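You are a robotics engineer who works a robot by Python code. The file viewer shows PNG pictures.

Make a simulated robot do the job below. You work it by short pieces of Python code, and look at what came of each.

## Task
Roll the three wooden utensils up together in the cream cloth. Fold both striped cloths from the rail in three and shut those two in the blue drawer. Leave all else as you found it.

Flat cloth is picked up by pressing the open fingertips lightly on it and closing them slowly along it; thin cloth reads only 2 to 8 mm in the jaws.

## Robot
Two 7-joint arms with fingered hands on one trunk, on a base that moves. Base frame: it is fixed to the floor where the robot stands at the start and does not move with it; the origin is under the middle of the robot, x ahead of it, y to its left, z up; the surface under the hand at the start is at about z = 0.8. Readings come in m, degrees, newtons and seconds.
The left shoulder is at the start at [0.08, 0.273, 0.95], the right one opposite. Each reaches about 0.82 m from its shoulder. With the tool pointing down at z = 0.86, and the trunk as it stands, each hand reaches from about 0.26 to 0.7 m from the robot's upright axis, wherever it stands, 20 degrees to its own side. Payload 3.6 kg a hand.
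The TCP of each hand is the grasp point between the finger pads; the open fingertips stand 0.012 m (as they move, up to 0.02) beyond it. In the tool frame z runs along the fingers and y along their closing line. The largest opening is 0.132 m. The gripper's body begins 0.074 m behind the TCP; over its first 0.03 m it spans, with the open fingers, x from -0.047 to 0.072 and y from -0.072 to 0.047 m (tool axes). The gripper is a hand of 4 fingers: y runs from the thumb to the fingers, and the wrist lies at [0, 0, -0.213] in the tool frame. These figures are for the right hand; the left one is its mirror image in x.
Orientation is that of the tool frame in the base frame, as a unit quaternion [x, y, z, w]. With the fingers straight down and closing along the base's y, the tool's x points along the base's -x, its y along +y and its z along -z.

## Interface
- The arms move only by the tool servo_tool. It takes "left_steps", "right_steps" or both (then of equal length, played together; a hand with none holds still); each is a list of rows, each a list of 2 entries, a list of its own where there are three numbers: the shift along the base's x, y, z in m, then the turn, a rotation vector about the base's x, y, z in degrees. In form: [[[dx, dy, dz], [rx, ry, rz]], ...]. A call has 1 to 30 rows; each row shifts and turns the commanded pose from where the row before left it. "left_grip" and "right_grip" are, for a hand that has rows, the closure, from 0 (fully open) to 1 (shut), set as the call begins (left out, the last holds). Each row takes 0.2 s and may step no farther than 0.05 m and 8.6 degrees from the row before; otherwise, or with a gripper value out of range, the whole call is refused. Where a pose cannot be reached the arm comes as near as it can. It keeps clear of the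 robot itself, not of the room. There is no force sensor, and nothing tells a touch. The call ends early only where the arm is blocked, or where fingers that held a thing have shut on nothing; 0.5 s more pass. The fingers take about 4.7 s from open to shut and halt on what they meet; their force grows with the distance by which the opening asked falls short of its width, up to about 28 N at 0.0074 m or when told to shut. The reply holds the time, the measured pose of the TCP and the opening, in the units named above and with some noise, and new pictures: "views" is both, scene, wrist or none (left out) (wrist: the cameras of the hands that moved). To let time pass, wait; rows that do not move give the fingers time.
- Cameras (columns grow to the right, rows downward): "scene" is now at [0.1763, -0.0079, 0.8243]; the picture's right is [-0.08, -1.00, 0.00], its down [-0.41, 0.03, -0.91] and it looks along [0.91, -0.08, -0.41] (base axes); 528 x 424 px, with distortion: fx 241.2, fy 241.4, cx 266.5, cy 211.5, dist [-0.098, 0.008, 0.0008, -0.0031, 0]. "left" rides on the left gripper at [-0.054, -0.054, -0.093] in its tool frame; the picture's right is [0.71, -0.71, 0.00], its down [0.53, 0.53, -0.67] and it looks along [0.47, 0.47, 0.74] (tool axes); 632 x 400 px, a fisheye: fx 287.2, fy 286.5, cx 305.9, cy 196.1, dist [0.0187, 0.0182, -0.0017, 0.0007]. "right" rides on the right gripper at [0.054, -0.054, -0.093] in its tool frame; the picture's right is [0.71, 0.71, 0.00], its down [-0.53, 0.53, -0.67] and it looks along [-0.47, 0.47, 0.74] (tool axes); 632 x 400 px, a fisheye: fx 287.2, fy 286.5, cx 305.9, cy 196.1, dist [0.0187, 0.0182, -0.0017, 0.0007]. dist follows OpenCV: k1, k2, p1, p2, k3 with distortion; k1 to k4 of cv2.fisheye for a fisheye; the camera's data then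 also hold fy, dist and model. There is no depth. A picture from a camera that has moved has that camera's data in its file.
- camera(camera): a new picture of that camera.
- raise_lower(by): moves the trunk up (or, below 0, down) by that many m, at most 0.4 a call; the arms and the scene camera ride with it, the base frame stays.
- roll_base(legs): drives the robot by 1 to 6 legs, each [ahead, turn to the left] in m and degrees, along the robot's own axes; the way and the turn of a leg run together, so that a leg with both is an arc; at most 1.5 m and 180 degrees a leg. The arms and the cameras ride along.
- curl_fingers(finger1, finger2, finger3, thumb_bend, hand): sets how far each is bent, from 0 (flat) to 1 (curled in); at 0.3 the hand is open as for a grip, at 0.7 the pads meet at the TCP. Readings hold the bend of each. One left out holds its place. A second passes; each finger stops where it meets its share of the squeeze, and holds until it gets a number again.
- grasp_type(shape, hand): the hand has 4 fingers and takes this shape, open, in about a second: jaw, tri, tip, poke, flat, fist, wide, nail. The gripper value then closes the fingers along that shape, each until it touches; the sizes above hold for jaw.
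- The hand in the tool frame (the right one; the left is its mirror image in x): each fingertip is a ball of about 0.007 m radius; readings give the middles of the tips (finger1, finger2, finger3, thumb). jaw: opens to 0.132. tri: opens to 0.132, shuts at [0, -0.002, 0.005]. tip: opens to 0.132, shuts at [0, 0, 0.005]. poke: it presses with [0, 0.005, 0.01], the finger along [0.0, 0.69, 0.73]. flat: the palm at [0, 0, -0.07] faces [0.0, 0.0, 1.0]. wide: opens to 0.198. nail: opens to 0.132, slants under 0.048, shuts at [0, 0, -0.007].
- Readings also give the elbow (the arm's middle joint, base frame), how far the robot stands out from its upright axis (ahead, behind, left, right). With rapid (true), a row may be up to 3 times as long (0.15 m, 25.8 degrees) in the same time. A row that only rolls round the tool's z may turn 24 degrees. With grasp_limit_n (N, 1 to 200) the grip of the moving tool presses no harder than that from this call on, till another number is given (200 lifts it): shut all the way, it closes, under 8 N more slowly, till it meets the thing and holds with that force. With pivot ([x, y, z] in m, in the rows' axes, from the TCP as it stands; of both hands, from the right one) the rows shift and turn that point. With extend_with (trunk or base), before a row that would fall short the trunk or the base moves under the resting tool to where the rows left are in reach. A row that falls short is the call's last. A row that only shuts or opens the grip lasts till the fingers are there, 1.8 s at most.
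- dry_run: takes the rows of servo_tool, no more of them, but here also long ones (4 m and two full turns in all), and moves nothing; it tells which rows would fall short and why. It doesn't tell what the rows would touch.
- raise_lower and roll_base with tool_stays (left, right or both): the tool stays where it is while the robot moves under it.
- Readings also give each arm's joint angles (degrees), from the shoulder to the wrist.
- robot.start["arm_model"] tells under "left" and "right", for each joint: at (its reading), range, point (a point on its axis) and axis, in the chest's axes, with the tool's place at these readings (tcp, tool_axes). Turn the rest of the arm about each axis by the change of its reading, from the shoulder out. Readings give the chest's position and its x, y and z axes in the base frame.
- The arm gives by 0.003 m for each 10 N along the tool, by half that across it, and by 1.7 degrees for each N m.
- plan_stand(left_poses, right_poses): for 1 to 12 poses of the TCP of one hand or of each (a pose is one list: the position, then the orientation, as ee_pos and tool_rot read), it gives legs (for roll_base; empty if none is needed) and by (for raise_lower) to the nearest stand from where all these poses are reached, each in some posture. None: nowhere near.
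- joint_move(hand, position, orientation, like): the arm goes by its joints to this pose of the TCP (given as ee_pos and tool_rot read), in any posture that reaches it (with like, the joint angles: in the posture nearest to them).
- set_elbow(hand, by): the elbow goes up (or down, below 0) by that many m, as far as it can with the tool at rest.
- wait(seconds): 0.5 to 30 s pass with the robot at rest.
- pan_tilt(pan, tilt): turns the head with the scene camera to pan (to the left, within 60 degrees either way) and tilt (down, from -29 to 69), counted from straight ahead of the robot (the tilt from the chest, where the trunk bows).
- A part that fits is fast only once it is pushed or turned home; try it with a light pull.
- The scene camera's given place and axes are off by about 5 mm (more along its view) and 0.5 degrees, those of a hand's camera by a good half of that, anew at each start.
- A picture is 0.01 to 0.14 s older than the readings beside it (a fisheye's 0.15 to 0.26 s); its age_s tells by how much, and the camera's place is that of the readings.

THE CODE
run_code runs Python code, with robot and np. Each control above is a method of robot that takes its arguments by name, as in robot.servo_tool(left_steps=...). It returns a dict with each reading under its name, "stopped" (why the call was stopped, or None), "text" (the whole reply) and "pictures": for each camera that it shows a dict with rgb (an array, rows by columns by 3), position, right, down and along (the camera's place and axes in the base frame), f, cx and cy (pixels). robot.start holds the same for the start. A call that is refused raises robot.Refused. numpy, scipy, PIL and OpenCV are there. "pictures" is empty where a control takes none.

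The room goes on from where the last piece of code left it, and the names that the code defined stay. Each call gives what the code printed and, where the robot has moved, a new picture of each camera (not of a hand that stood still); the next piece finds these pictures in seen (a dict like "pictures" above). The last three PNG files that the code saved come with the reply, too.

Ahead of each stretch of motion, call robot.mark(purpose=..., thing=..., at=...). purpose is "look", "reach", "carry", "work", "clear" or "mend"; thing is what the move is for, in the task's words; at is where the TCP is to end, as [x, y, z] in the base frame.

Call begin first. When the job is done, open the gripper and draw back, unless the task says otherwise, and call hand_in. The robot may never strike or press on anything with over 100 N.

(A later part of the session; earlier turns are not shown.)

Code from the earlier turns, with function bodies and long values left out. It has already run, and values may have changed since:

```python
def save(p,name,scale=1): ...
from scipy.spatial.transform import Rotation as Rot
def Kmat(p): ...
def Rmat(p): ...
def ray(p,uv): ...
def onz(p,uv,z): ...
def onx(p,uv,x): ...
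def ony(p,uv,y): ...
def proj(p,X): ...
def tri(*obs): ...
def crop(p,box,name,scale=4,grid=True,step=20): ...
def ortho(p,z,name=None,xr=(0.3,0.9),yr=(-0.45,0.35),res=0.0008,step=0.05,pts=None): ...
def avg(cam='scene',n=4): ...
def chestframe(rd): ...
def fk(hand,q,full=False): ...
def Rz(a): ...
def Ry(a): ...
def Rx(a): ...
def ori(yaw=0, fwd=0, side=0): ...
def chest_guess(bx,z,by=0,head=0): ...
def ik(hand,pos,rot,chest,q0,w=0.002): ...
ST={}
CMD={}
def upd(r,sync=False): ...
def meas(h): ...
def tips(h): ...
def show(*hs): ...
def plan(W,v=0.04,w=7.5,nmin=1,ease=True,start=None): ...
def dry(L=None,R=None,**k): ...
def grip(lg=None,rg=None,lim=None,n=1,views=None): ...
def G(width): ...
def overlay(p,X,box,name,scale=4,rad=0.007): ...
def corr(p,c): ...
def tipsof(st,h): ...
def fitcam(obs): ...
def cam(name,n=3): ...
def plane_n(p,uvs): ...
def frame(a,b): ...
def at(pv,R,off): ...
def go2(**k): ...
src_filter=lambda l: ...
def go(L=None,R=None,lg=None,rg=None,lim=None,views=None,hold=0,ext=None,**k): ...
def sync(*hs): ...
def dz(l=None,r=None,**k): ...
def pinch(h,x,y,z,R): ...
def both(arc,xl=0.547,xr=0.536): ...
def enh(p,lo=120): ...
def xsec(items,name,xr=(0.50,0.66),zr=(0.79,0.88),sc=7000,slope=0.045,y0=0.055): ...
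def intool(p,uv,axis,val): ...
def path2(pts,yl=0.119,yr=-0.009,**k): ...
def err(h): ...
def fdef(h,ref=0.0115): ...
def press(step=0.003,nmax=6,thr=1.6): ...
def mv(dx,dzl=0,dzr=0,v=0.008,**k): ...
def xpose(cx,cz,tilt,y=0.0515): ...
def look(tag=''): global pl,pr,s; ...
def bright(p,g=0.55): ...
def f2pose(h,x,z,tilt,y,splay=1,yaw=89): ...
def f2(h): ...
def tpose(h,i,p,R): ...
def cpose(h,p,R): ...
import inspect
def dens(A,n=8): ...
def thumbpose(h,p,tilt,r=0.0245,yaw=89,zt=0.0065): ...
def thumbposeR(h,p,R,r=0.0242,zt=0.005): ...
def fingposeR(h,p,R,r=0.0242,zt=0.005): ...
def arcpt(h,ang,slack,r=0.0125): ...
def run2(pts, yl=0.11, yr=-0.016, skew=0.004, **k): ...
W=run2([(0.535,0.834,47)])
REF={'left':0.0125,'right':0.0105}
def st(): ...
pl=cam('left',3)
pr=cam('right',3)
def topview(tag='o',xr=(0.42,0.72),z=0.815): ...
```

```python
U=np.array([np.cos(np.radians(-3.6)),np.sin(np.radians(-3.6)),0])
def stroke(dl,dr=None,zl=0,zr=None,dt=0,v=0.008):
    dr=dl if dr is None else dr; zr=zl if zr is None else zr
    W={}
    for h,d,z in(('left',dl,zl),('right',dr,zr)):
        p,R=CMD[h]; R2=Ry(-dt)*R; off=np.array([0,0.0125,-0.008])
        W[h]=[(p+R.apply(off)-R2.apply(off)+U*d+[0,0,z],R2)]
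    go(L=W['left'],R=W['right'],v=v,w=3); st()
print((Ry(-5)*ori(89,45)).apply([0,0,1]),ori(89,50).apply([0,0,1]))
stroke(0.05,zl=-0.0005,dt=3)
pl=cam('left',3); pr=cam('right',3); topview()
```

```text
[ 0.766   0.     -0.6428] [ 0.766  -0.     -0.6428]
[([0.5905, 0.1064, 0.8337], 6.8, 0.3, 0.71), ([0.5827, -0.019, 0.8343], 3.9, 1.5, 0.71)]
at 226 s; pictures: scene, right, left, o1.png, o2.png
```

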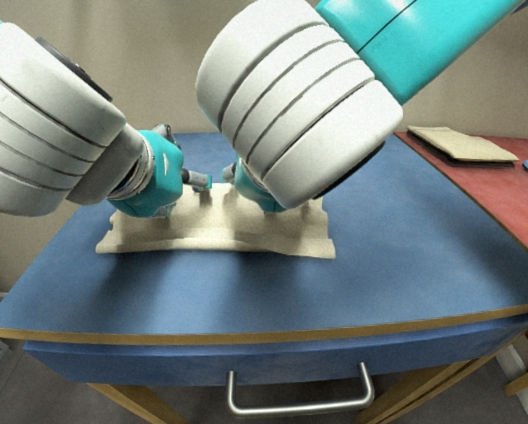

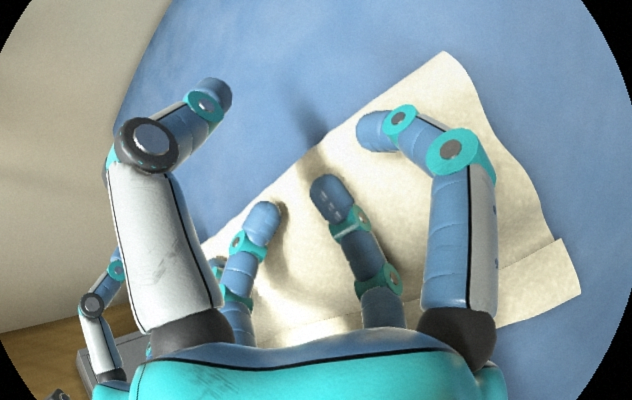

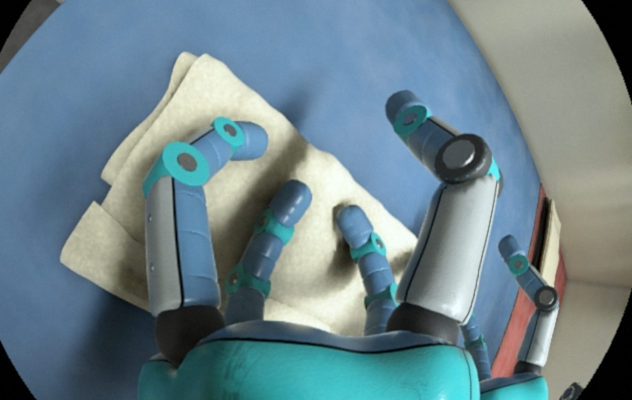

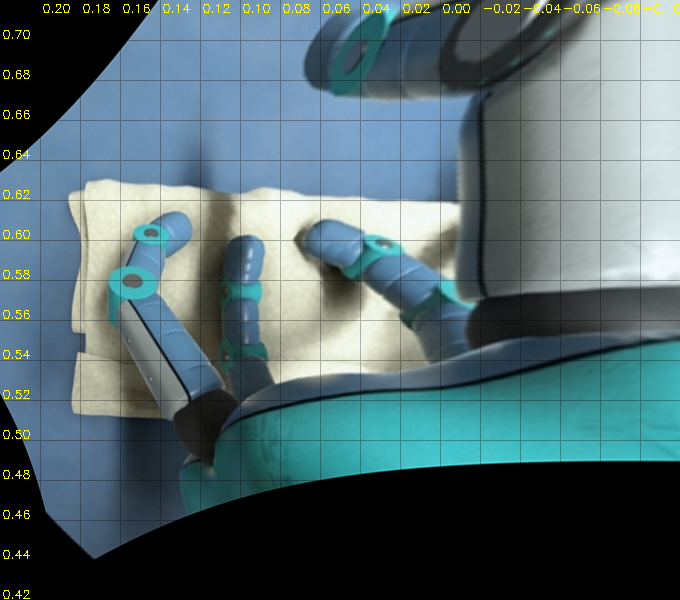

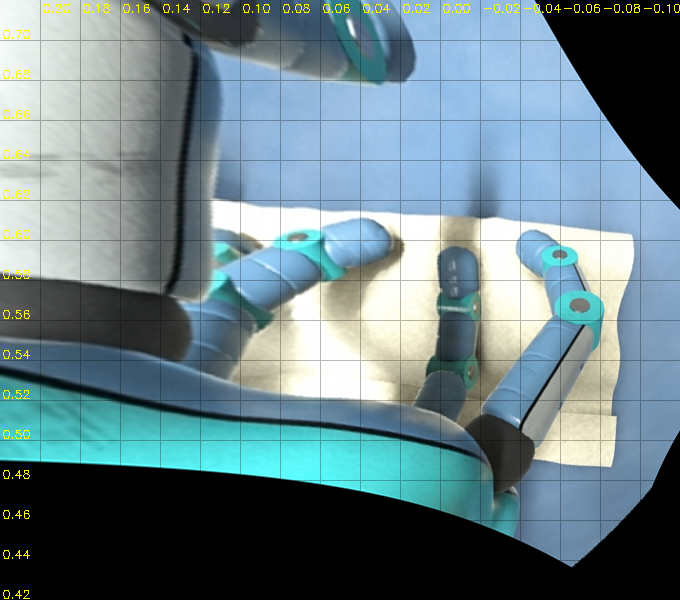

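```python
stroke(0.06,zl=0.001,zr=0.0005,dt=4,v=0.01)
pl=cam('left',3); pr=cam('right',3); ps=cam('scene',3); topview(xr=(0.48,0.76))
```

```text
[([0.6497, 0.1026, 0.8338], 4.1, 1.2, 0.7), ([0.6425, -0.0222, 0.8345], 2.0, 2.5, 0.7)]
at 229 s; pictures: scene, right, left, o1.png, o2.png
```

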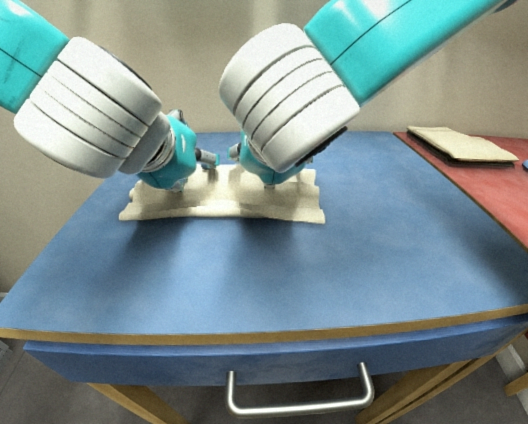

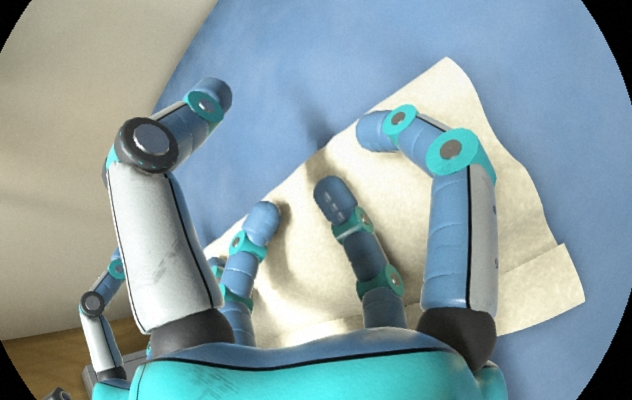

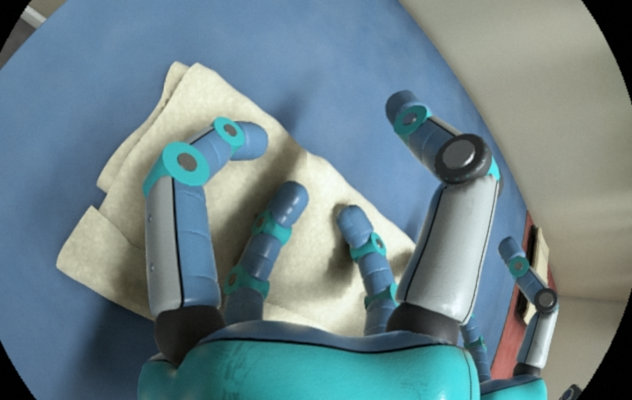

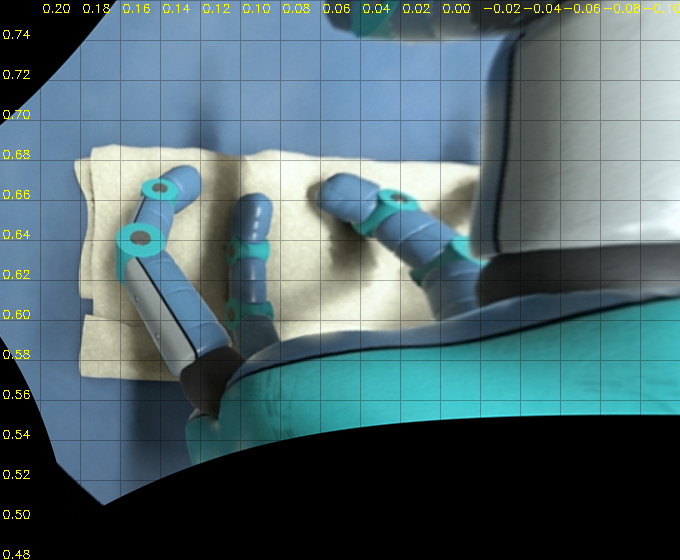

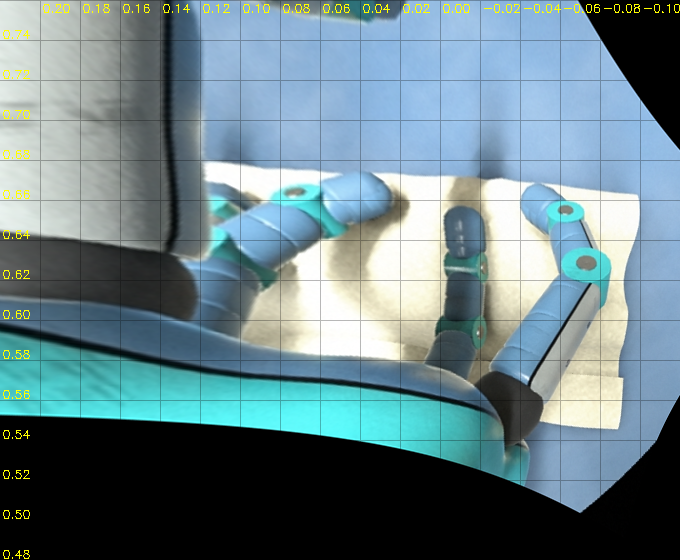

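```python
crop(pr,(280,150,440,330),'c.png',scale=6,step=10)
ps=cam('scene',4); crop(enh(ps,30),(100,130,350,240),'a.png',scale=5,step=10)
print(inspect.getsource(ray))
def onplane_tool(p,uv,h,ax,val):
    P0,R=meas(h); d=ray(p,uv); d=d[1] if isinstance(d,tuple) else d
    o=R.inv().apply(np.array(p['position'])-P0); d=R.inv().apply(d)
    t=(val-o[ax])/d[ax]; return o+t*d
for uv in [(366,221),(393,284)]:
    q=onplane_tool(pr,uv,'right',0,0.009); P0,R=meas('right'); print(q.round(4),(P0+R.apply([0,q[1],q[2]])+[0,0,0.004]).round(4))
print(tips('right')+[0,0,0.004]); print(tips('left'))
```

```text
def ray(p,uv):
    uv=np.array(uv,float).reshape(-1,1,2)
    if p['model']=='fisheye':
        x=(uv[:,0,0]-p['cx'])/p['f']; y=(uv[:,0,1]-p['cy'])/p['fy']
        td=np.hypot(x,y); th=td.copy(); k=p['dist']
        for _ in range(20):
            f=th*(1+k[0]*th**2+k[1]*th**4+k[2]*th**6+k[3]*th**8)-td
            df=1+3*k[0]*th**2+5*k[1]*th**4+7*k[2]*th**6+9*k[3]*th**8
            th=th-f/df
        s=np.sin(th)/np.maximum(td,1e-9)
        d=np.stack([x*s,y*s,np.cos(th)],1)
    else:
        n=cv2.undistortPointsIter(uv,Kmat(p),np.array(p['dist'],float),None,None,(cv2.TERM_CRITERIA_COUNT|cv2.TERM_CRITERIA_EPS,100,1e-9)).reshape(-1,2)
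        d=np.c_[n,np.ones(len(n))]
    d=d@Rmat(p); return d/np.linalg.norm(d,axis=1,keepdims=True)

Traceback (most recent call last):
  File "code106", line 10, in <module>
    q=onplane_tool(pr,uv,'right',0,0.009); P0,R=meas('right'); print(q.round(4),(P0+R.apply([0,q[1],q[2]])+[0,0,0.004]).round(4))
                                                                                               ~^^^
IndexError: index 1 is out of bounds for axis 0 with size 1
at 229 s; pictures: c.png, a.png
```

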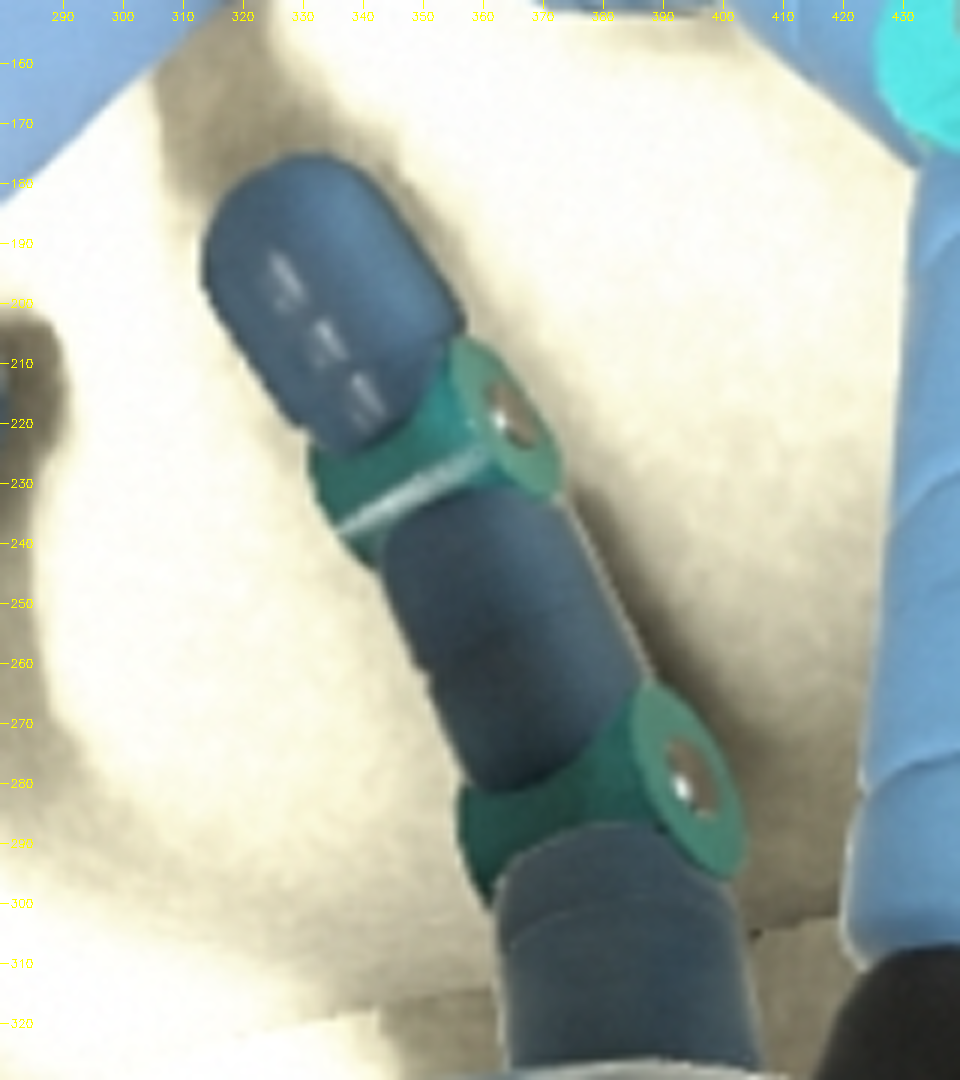

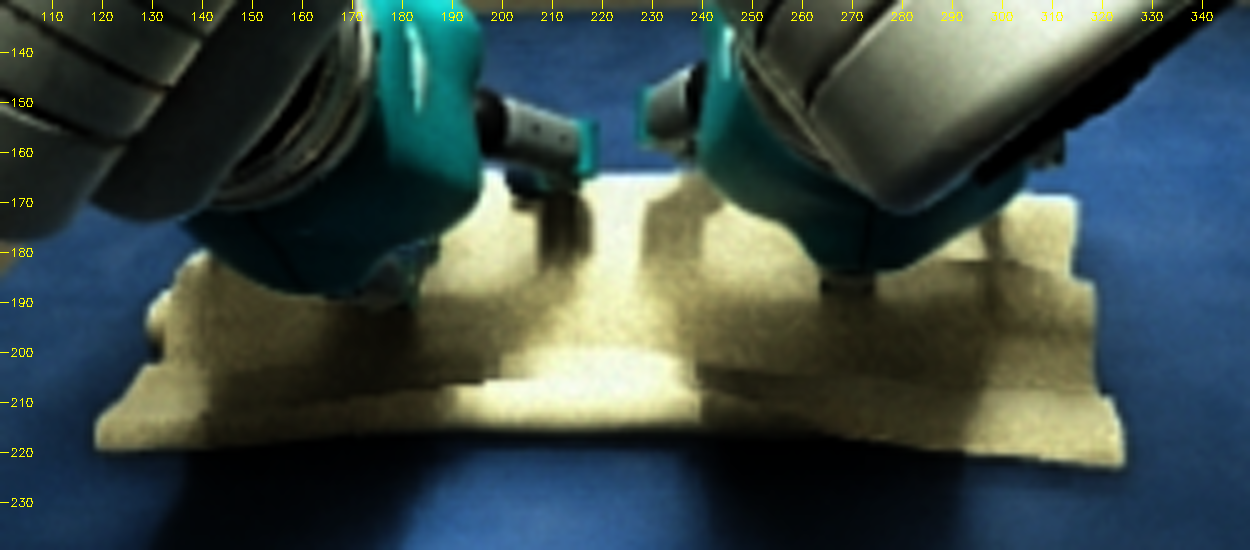

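```python
def onplane_tool(p,uv,h,ax,val):
    P0,R=meas(h); d=ray(p,uv)[0]
    o=R.inv().apply(np.array(p['position'])-P0); d=R.inv().apply(d)
    t=(val-o[ax])/d[ax]; return o+t*d
for uv in [(364.5,218.5),(394,279)]:
    q=onplane_tool(pr,uv,'right',0,0.0085); P0,R=meas('right'); print(q.round(4),(P0+R.apply([0,q[1],q[2]])+[0,0,0.004]).round(4))
for uv in [(205,103),(149,140)]:
    q=onplane_tool(pr,uv,'right',0,0.0095); print('thumb',q.round(4))
print(ST['right_fingertips'])
print(tips('right')+[0,0,0.004]); print(tips('left'))
```

```text
[ 0.0085  0.0199 -0.0119] [ 0.6228 -0.0221  0.8347]
[ 0.0085  0.0341 -0.035 ] [ 0.5958 -0.0213  0.8368]
thumb [ 0.0095 -0.0543 -0.0185]
thumb [ 0.0095 -0.0598 -0.0447]
[[0.0314, 0.0002, 0.0041], [-0.0005, 0.0085, 0.0042], [-0.0322, -0.0005, 0.0048], [-0.0004, -0.0511, 0.0058]]
[[ 0.6463 -0.0546  0.839 ]
 [ 0.6425 -0.0222  0.8345]
 [ 0.6493  0.0087  0.8437]
 [ 0.6788 -0.0268  0.8816]]
[[0.6566 0.1344 0.84  ]
 [0.6497 0.1026 0.8338]
 [0.6545 0.0712 0.8383]
 [0.6876 0.0996 0.8827]]
at 229 s; pictures: none, as the robot has not moved
```

```python
robot.mark(purpose='work',thing='cream cloth (roll it up)',at=[0.70,0.10,0.845])
upd(robot.curl_fingers(finger1=0.03,hand='left'))
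upd(robot.curl_fingers(finger1=0.03,hand='right'))
def lean(h,deg,dz_=0,dx=0):
    p,R=CMD[h]; off=np.array([0,0.0115,0.0047]); R2=Rot.from_rotvec(U*np.radians(deg))*R
    return (p+R.apply(off)-R2.apply(off)+U*dx+[0,0,dz_],R2)
W=dict(L=[lean('left',-11,0.001)],R=[lean('right',11,0.001)])
print(dry(**W)['text'][:420])
```

```text
rows 3 every row is in reach
left fingertips at the last pose, as now bent (base frame): [[0.65, 0.199, 0.832], [0.651, 0.104, 0.833], [0.655, 0.074, 0.844], [0.689, 0.11, 0.88]]
right fingertips at the last pose, as now bent (base frame): [[0.644, -0.094, 0.819], [0.643, -0.023, 0.827], [0.65, 0.005, 0.843], [0.68, -0.037, 0.875]]
every row is in reach
left fingertips at the last pose, as now bent (base frame): [[0.65, 0.199, 0.832], [0.651, 0.104, 0.833], [0.655, 0.074, 0.844], [0.689, 0.11, 0.88]]
right fingertips at the last pose, as now bent (base frame): [[0.644, -0.094, 0.819], [0.643, -0.023, 0.827], [0.65, 0.005, 0.843], [0.68, -0.037, 0.875]]
at 232 s; pictures: scene, right, left
```

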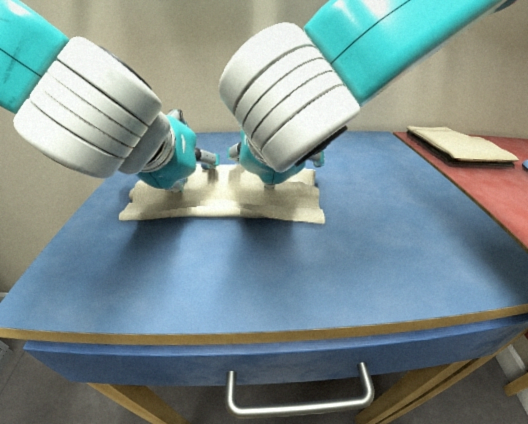

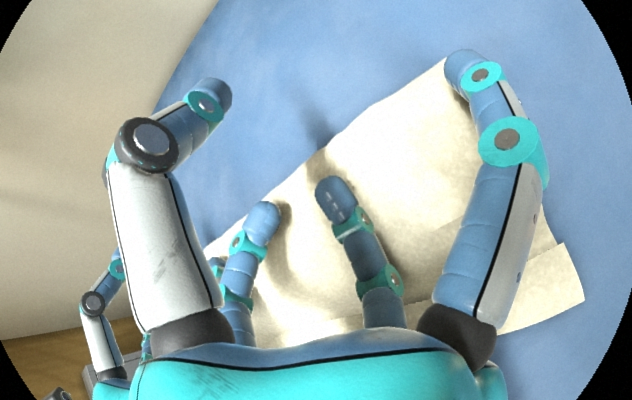

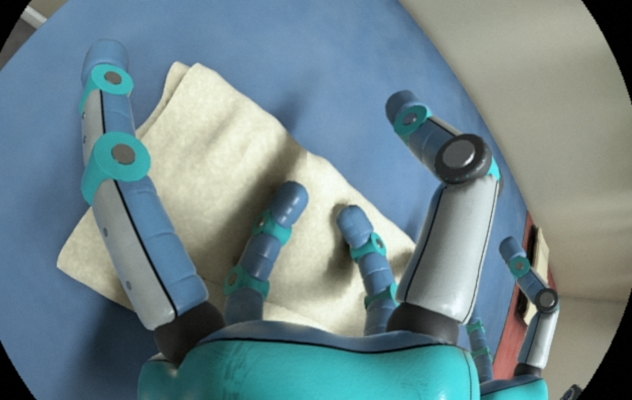

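```python
go(**W,v=0.005,w=2.2,hold=1); st(); print(tips('left').round(3),(tips('right')+[0,0,0.004]).round(3))
stroke(0.03,v=0.007)
pl=cam('left',3); pr=cam('right',3); ps=cam('scene',3); topview(xr=(0.50,0.78))
```

```text
[([0.65, 0.1031, 0.8339], 4.1, 0.3, 0.7), ([0.6432, -0.0235, 0.8344], 2.3, 1.0, 0.7)]
[[0.646 0.201 0.834]
 [0.65  0.103 0.834]
 [0.655 0.073 0.844]
 [0.688 0.109 0.882]] [[ 0.632 -0.122  0.824]
 [ 0.643 -0.023  0.834]
 [ 0.65   0.006  0.849]
 [ 0.679 -0.036  0.88 ]]
[([0.6817, 0.103, 0.8381], 6.8, 1.4, 0.71), ([0.6749, -0.0241, 0.8339], 0.1, 3.2, 0.68)]
at 237 s; pictures: scene, right, left, o1.png, o2.png
```

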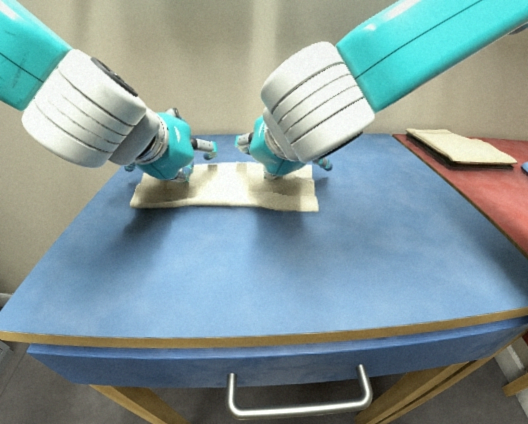

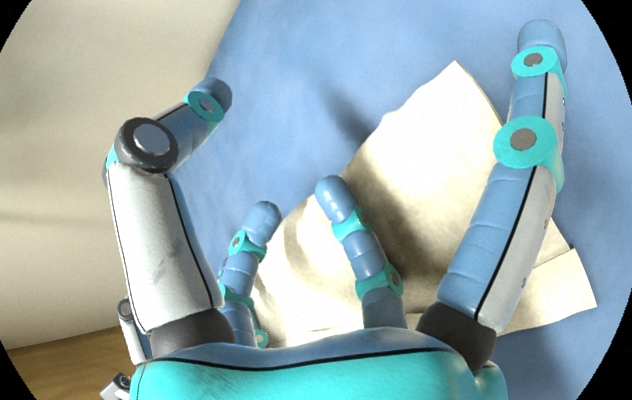

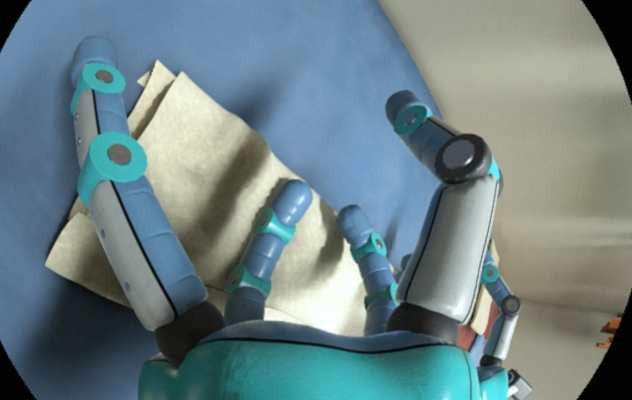

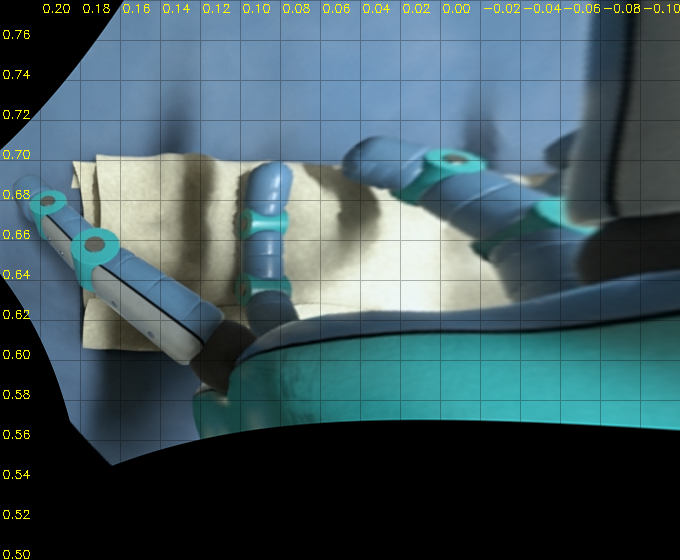

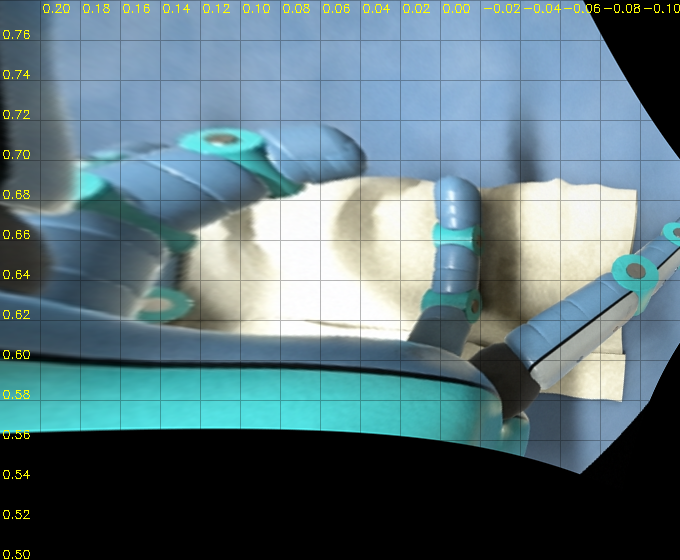

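```python
robot.mark(purpose='work',thing='cream cloth (roll it up)',at=[0.745,0.10,0.845])
stroke(0.06,zl=0.003,zr=0.002,dt=1,v=0.008)
pl=cam('left',3); pr=cam('right',3); ps=cam('scene',3); topview(xr=(0.54,0.82))
crop(enh(ps,30),(110,120,340,220),'a.png',scale=5,step=10)
```

```text
[([0.7412, 0.0979, 0.8376], 4.9, 0.5, 0.7), ([0.7336, -0.0281, 0.8339], 0.1, 0.9, 0.68)]
at 239 s; pictures: scene, right, left, o1.png, o2.png, a.png
```

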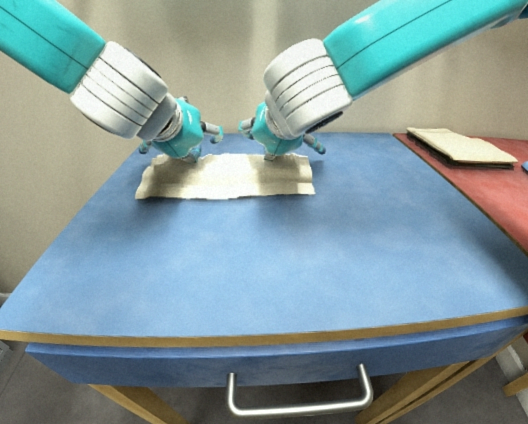

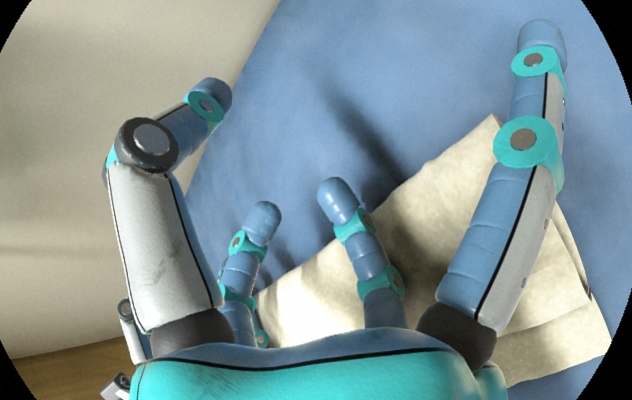

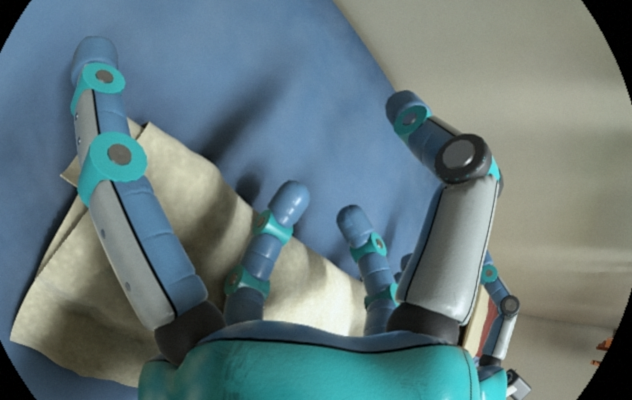

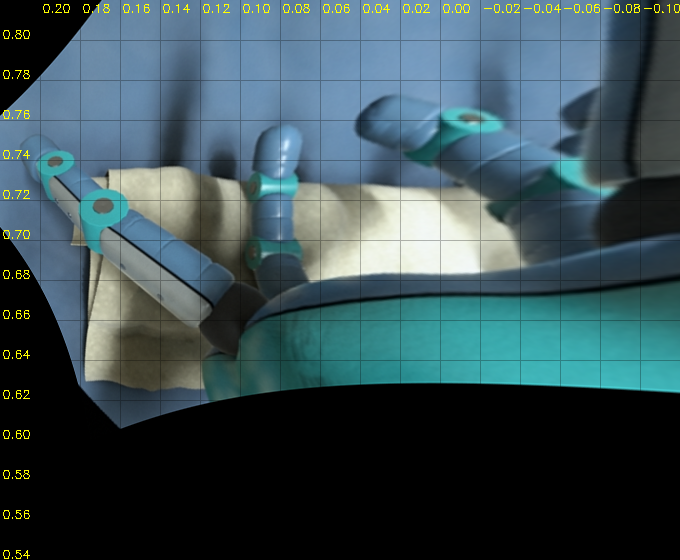

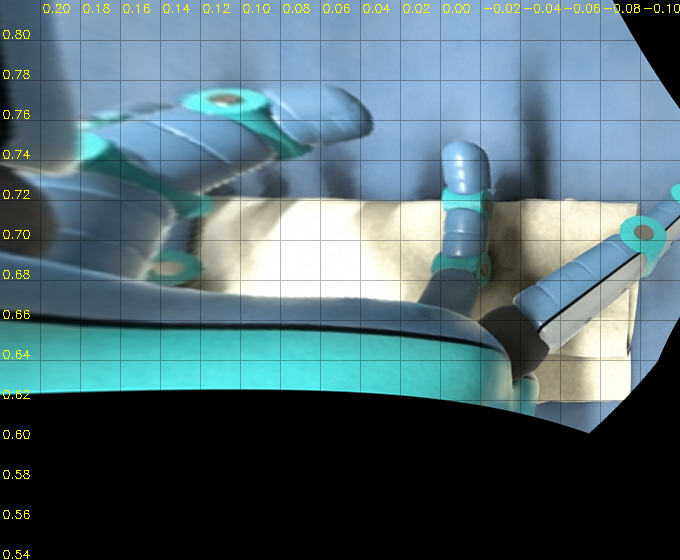

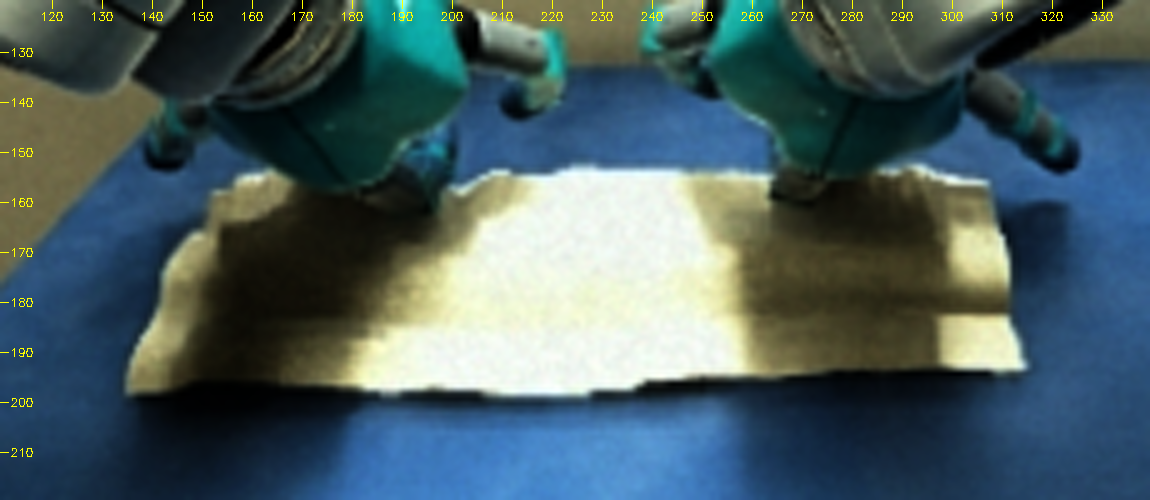

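```python
def rel(h,dx,dz_,R=None): return (CMD[h][0]+U*dx+[0,0,dz_],R)
robot.mark(purpose='work',thing='cream cloth (roll it up)',at=[0.685,0.10,0.845])
go(L=[rel('left',-0.004,0.016),rel('left',-0.058,0.018),rel('left',-0.064,-0.001)],R=[rel('right',-0.004,0.016),rel('right',-0.058,0.018),rel('right',-0.064,-0.0025)],v=[0.01,0.025,0.007],hold=1)
st()
pl=cam('left',3); pr=cam('right',3); ps=cam('scene',3); topview(xr=(0.54,0.82))
```

```text
[([0.6762, 0.1019, 0.8328], 2.3, -0.7, 0.68), ([0.6679, -0.0234, 0.8326], 0.4, 1.0, 0.68)]
at 241 s; pictures: scene, right, left, o1.png, o2.png
```

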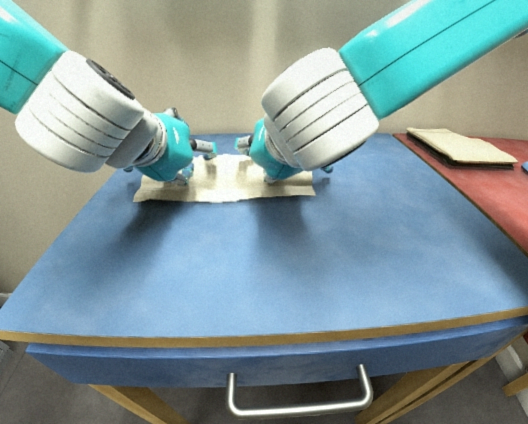

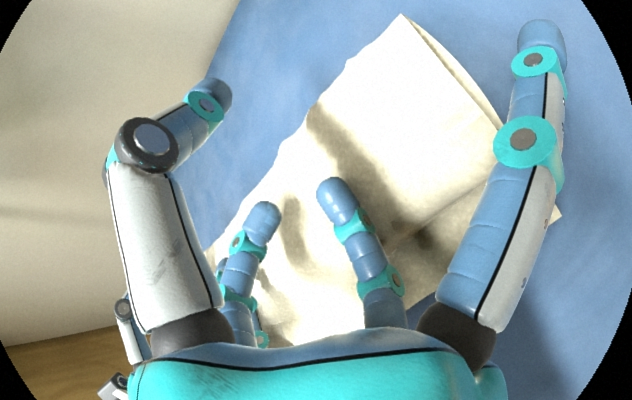

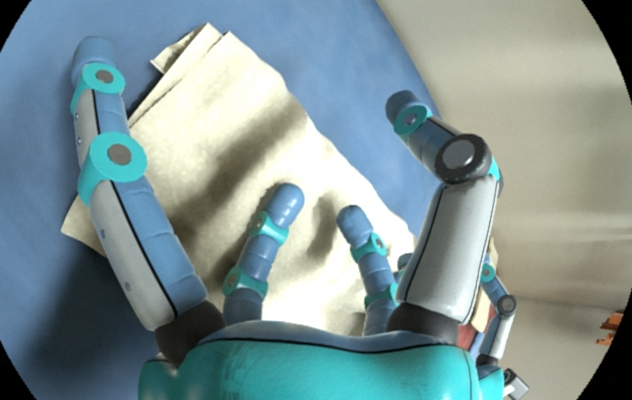

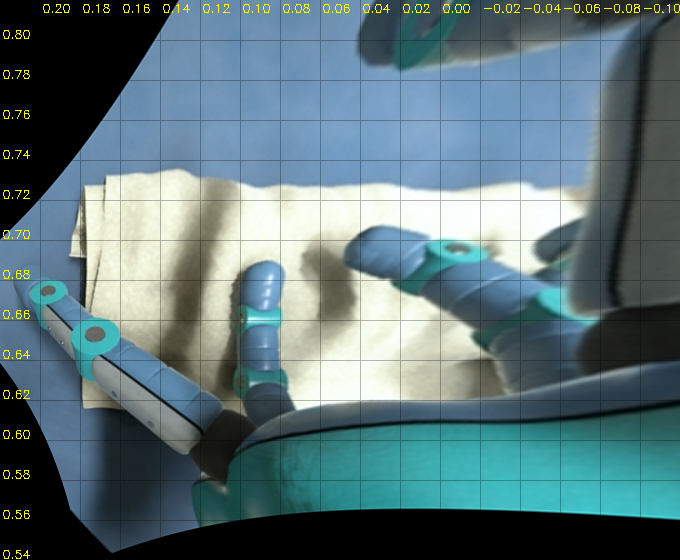

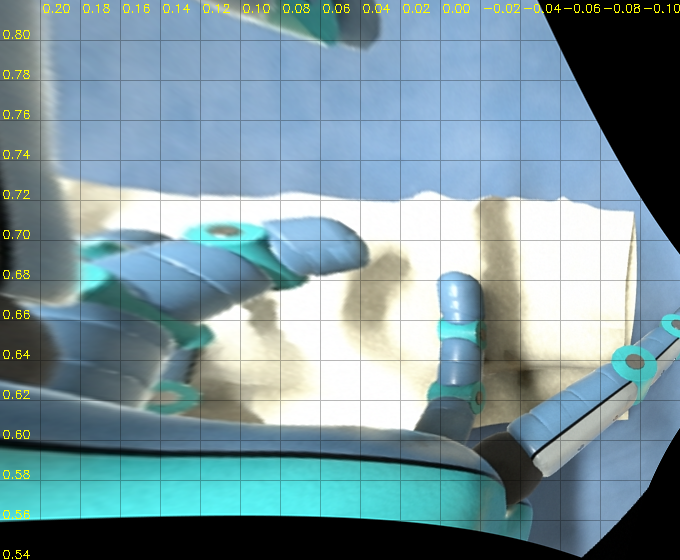

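```python
robot.mark(purpose='work',thing='cream cloth (roll it up)',at=[0.83,0.09,0.85])
stroke(0.07,zl=0.0015,zr=0.0005,v=0.008)
pl=cam('left',3); pr=cam('right',3); ps=cam('scene',3); topview(xr=(0.58,0.86))
crop(enh(ps,30),(110,120,340,220),'a.png',scale=5,step=10)
```

```text
[([0.7458, 0.0977, 0.8381], 4.4, 0.5, 0.7), ([0.7395, -0.0288, 0.834], 1.2, 2.5, 0.68)]
at 244 s; pictures: scene, right, left, o1.png, o2.png, a.png
```

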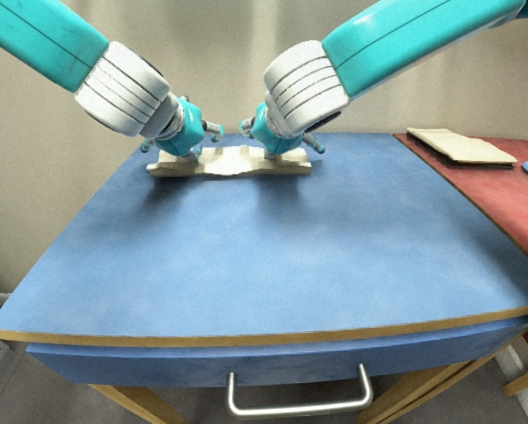

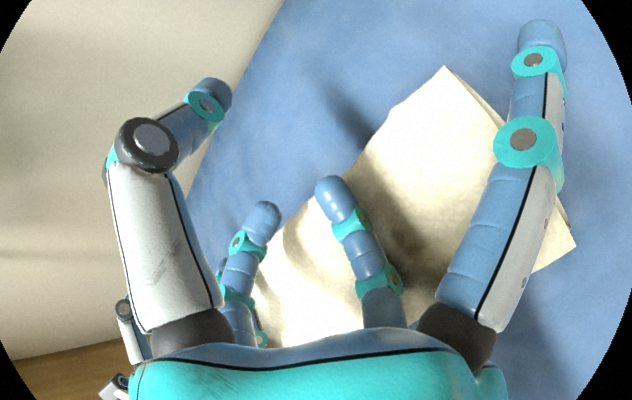

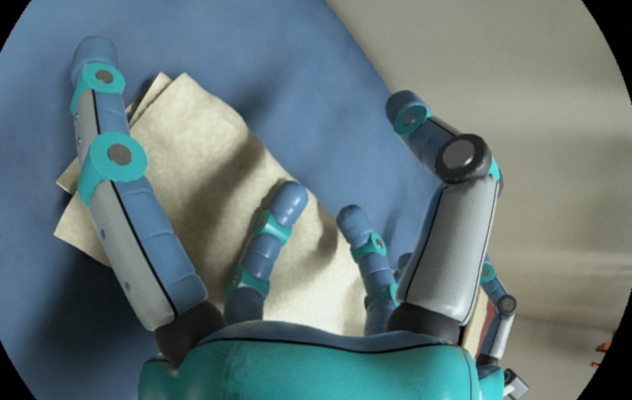

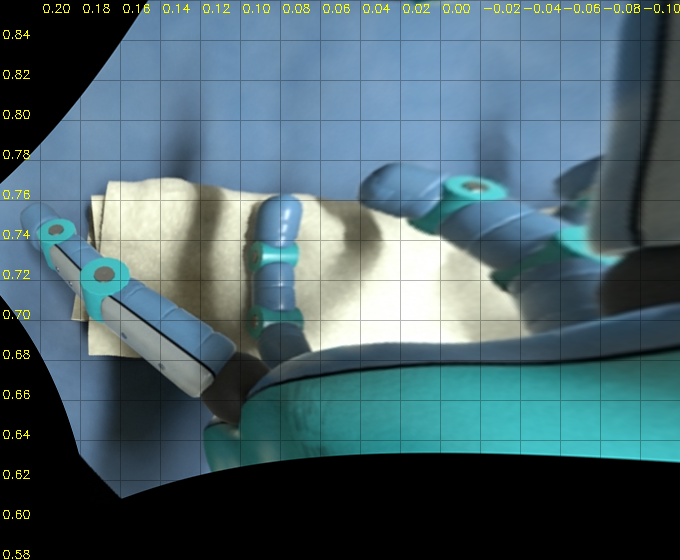

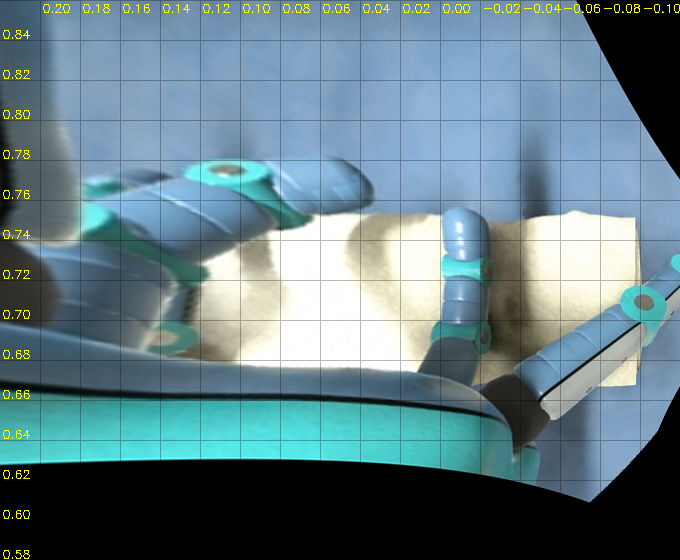

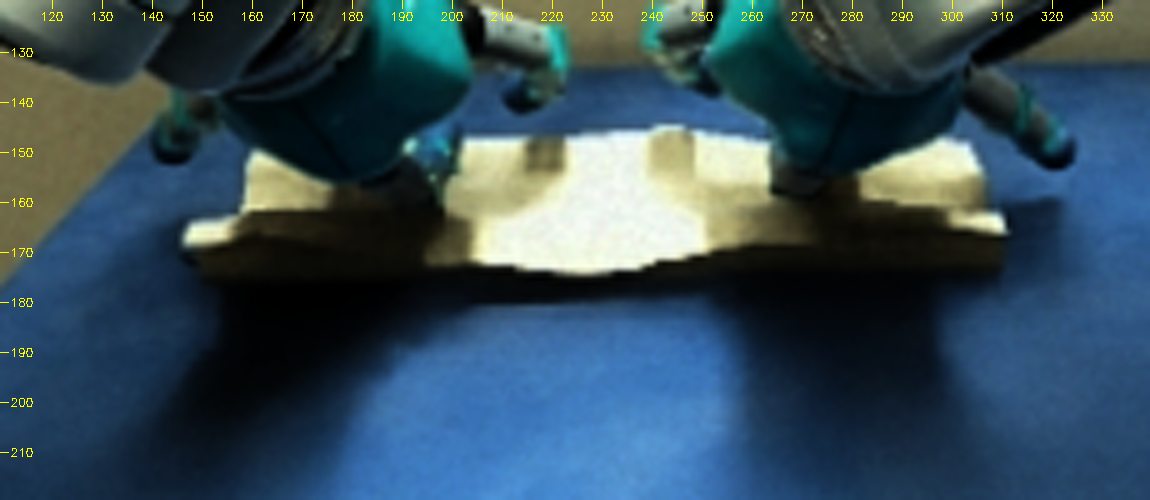

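```python
stroke(0.08,0.082,zl=0.001,zr=0.0015,v=0.008)
pl=cam('left',3); pr=cam('right',3); ps=cam('scene',3); topview(xr=(0.64,0.92))
crop(enh(ps,30),(130,110,340,200),'a.png',scale=6,step=10)
```

```text
[([0.826, 0.092, 0.8372], 3.1, -0.4, 0.69), ([0.8198, -0.0346, 0.8333], 0.3, -0.4, 0.68)]
at 247 s; pictures: scene, right, left, o1.png, o2.png, a.png
```

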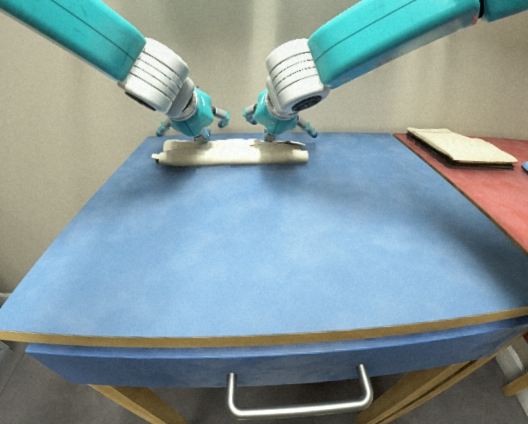

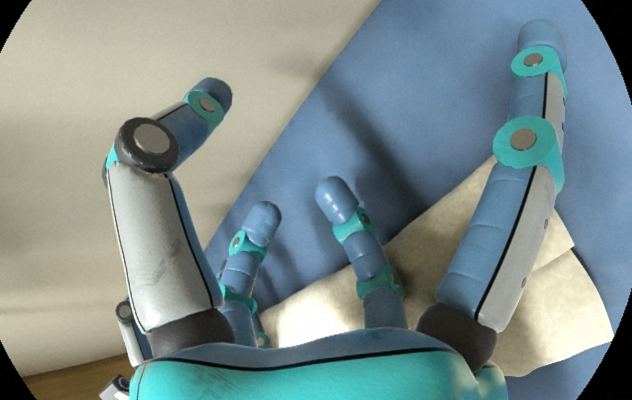

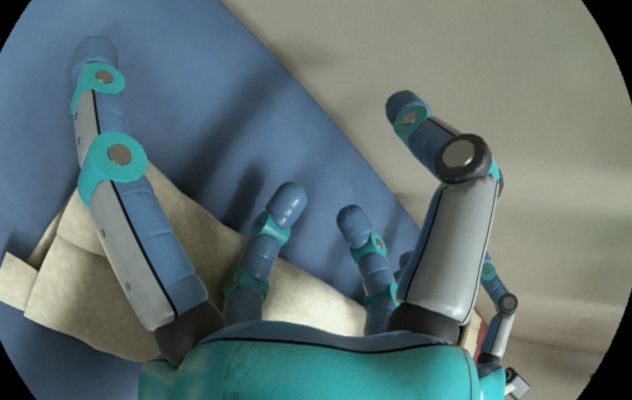

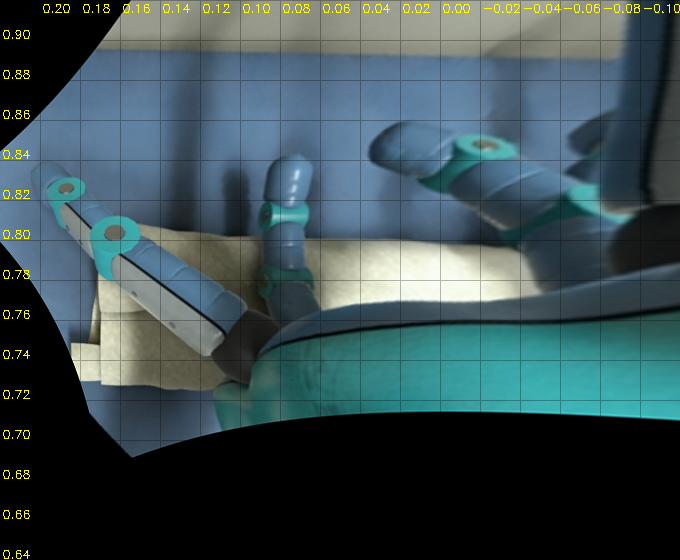

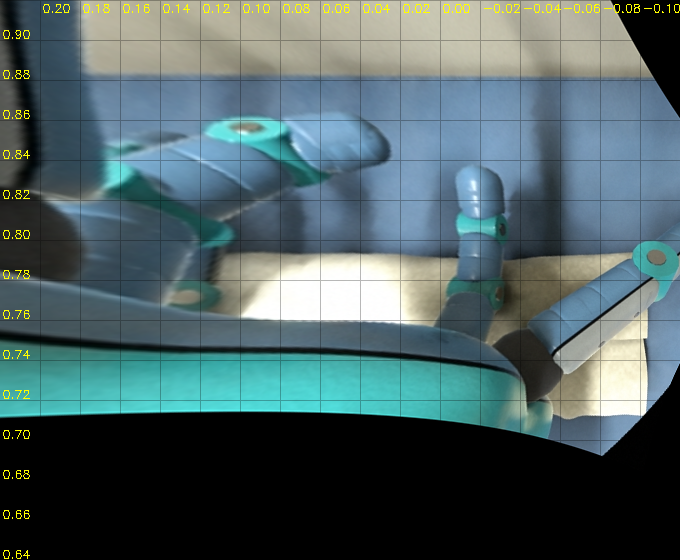

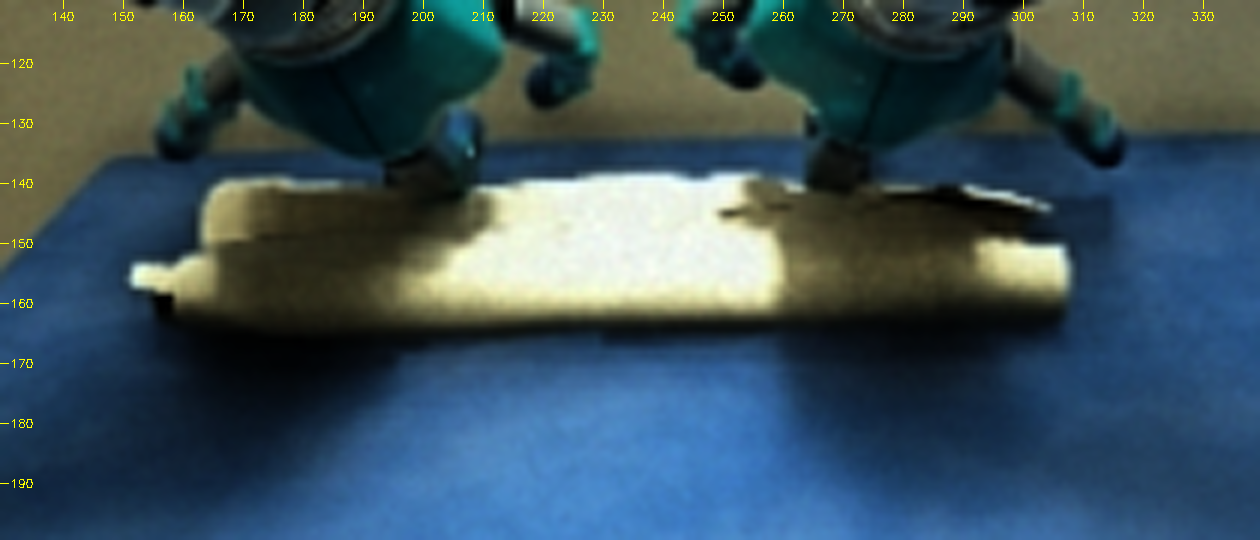

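```python
robot.mark(purpose='work',thing='cream cloth (roll it up)',at=[0.745,0.10,0.845])
go(L=[rel('left',-0.002,0.020),rel('left',-0.080,0.024),rel('left',-0.088,-0.003)],R=[rel('right',-0.002,0.020),rel('right',-0.084,0.024),rel('right',-0.092,-0.004)],v=[0.01,0.028,0.008],hold=1)
st()
pl=cam('left',3); pr=cam('right',3); ps=cam('scene',3); topview(xr=(0.64,0.92))
crop(enh(ps,30),(130,110,340,200),'a.png',scale=6,step=10)
```

```text
[([0.738, 0.0978, 0.8308], 1.7, -1.7, 0.67), ([0.7285, -0.0284, 0.8282], -0.5, 0.0, 0.68)]
at 249 s; pictures: scene, right, left, o1.png, o2.png, a.png
```

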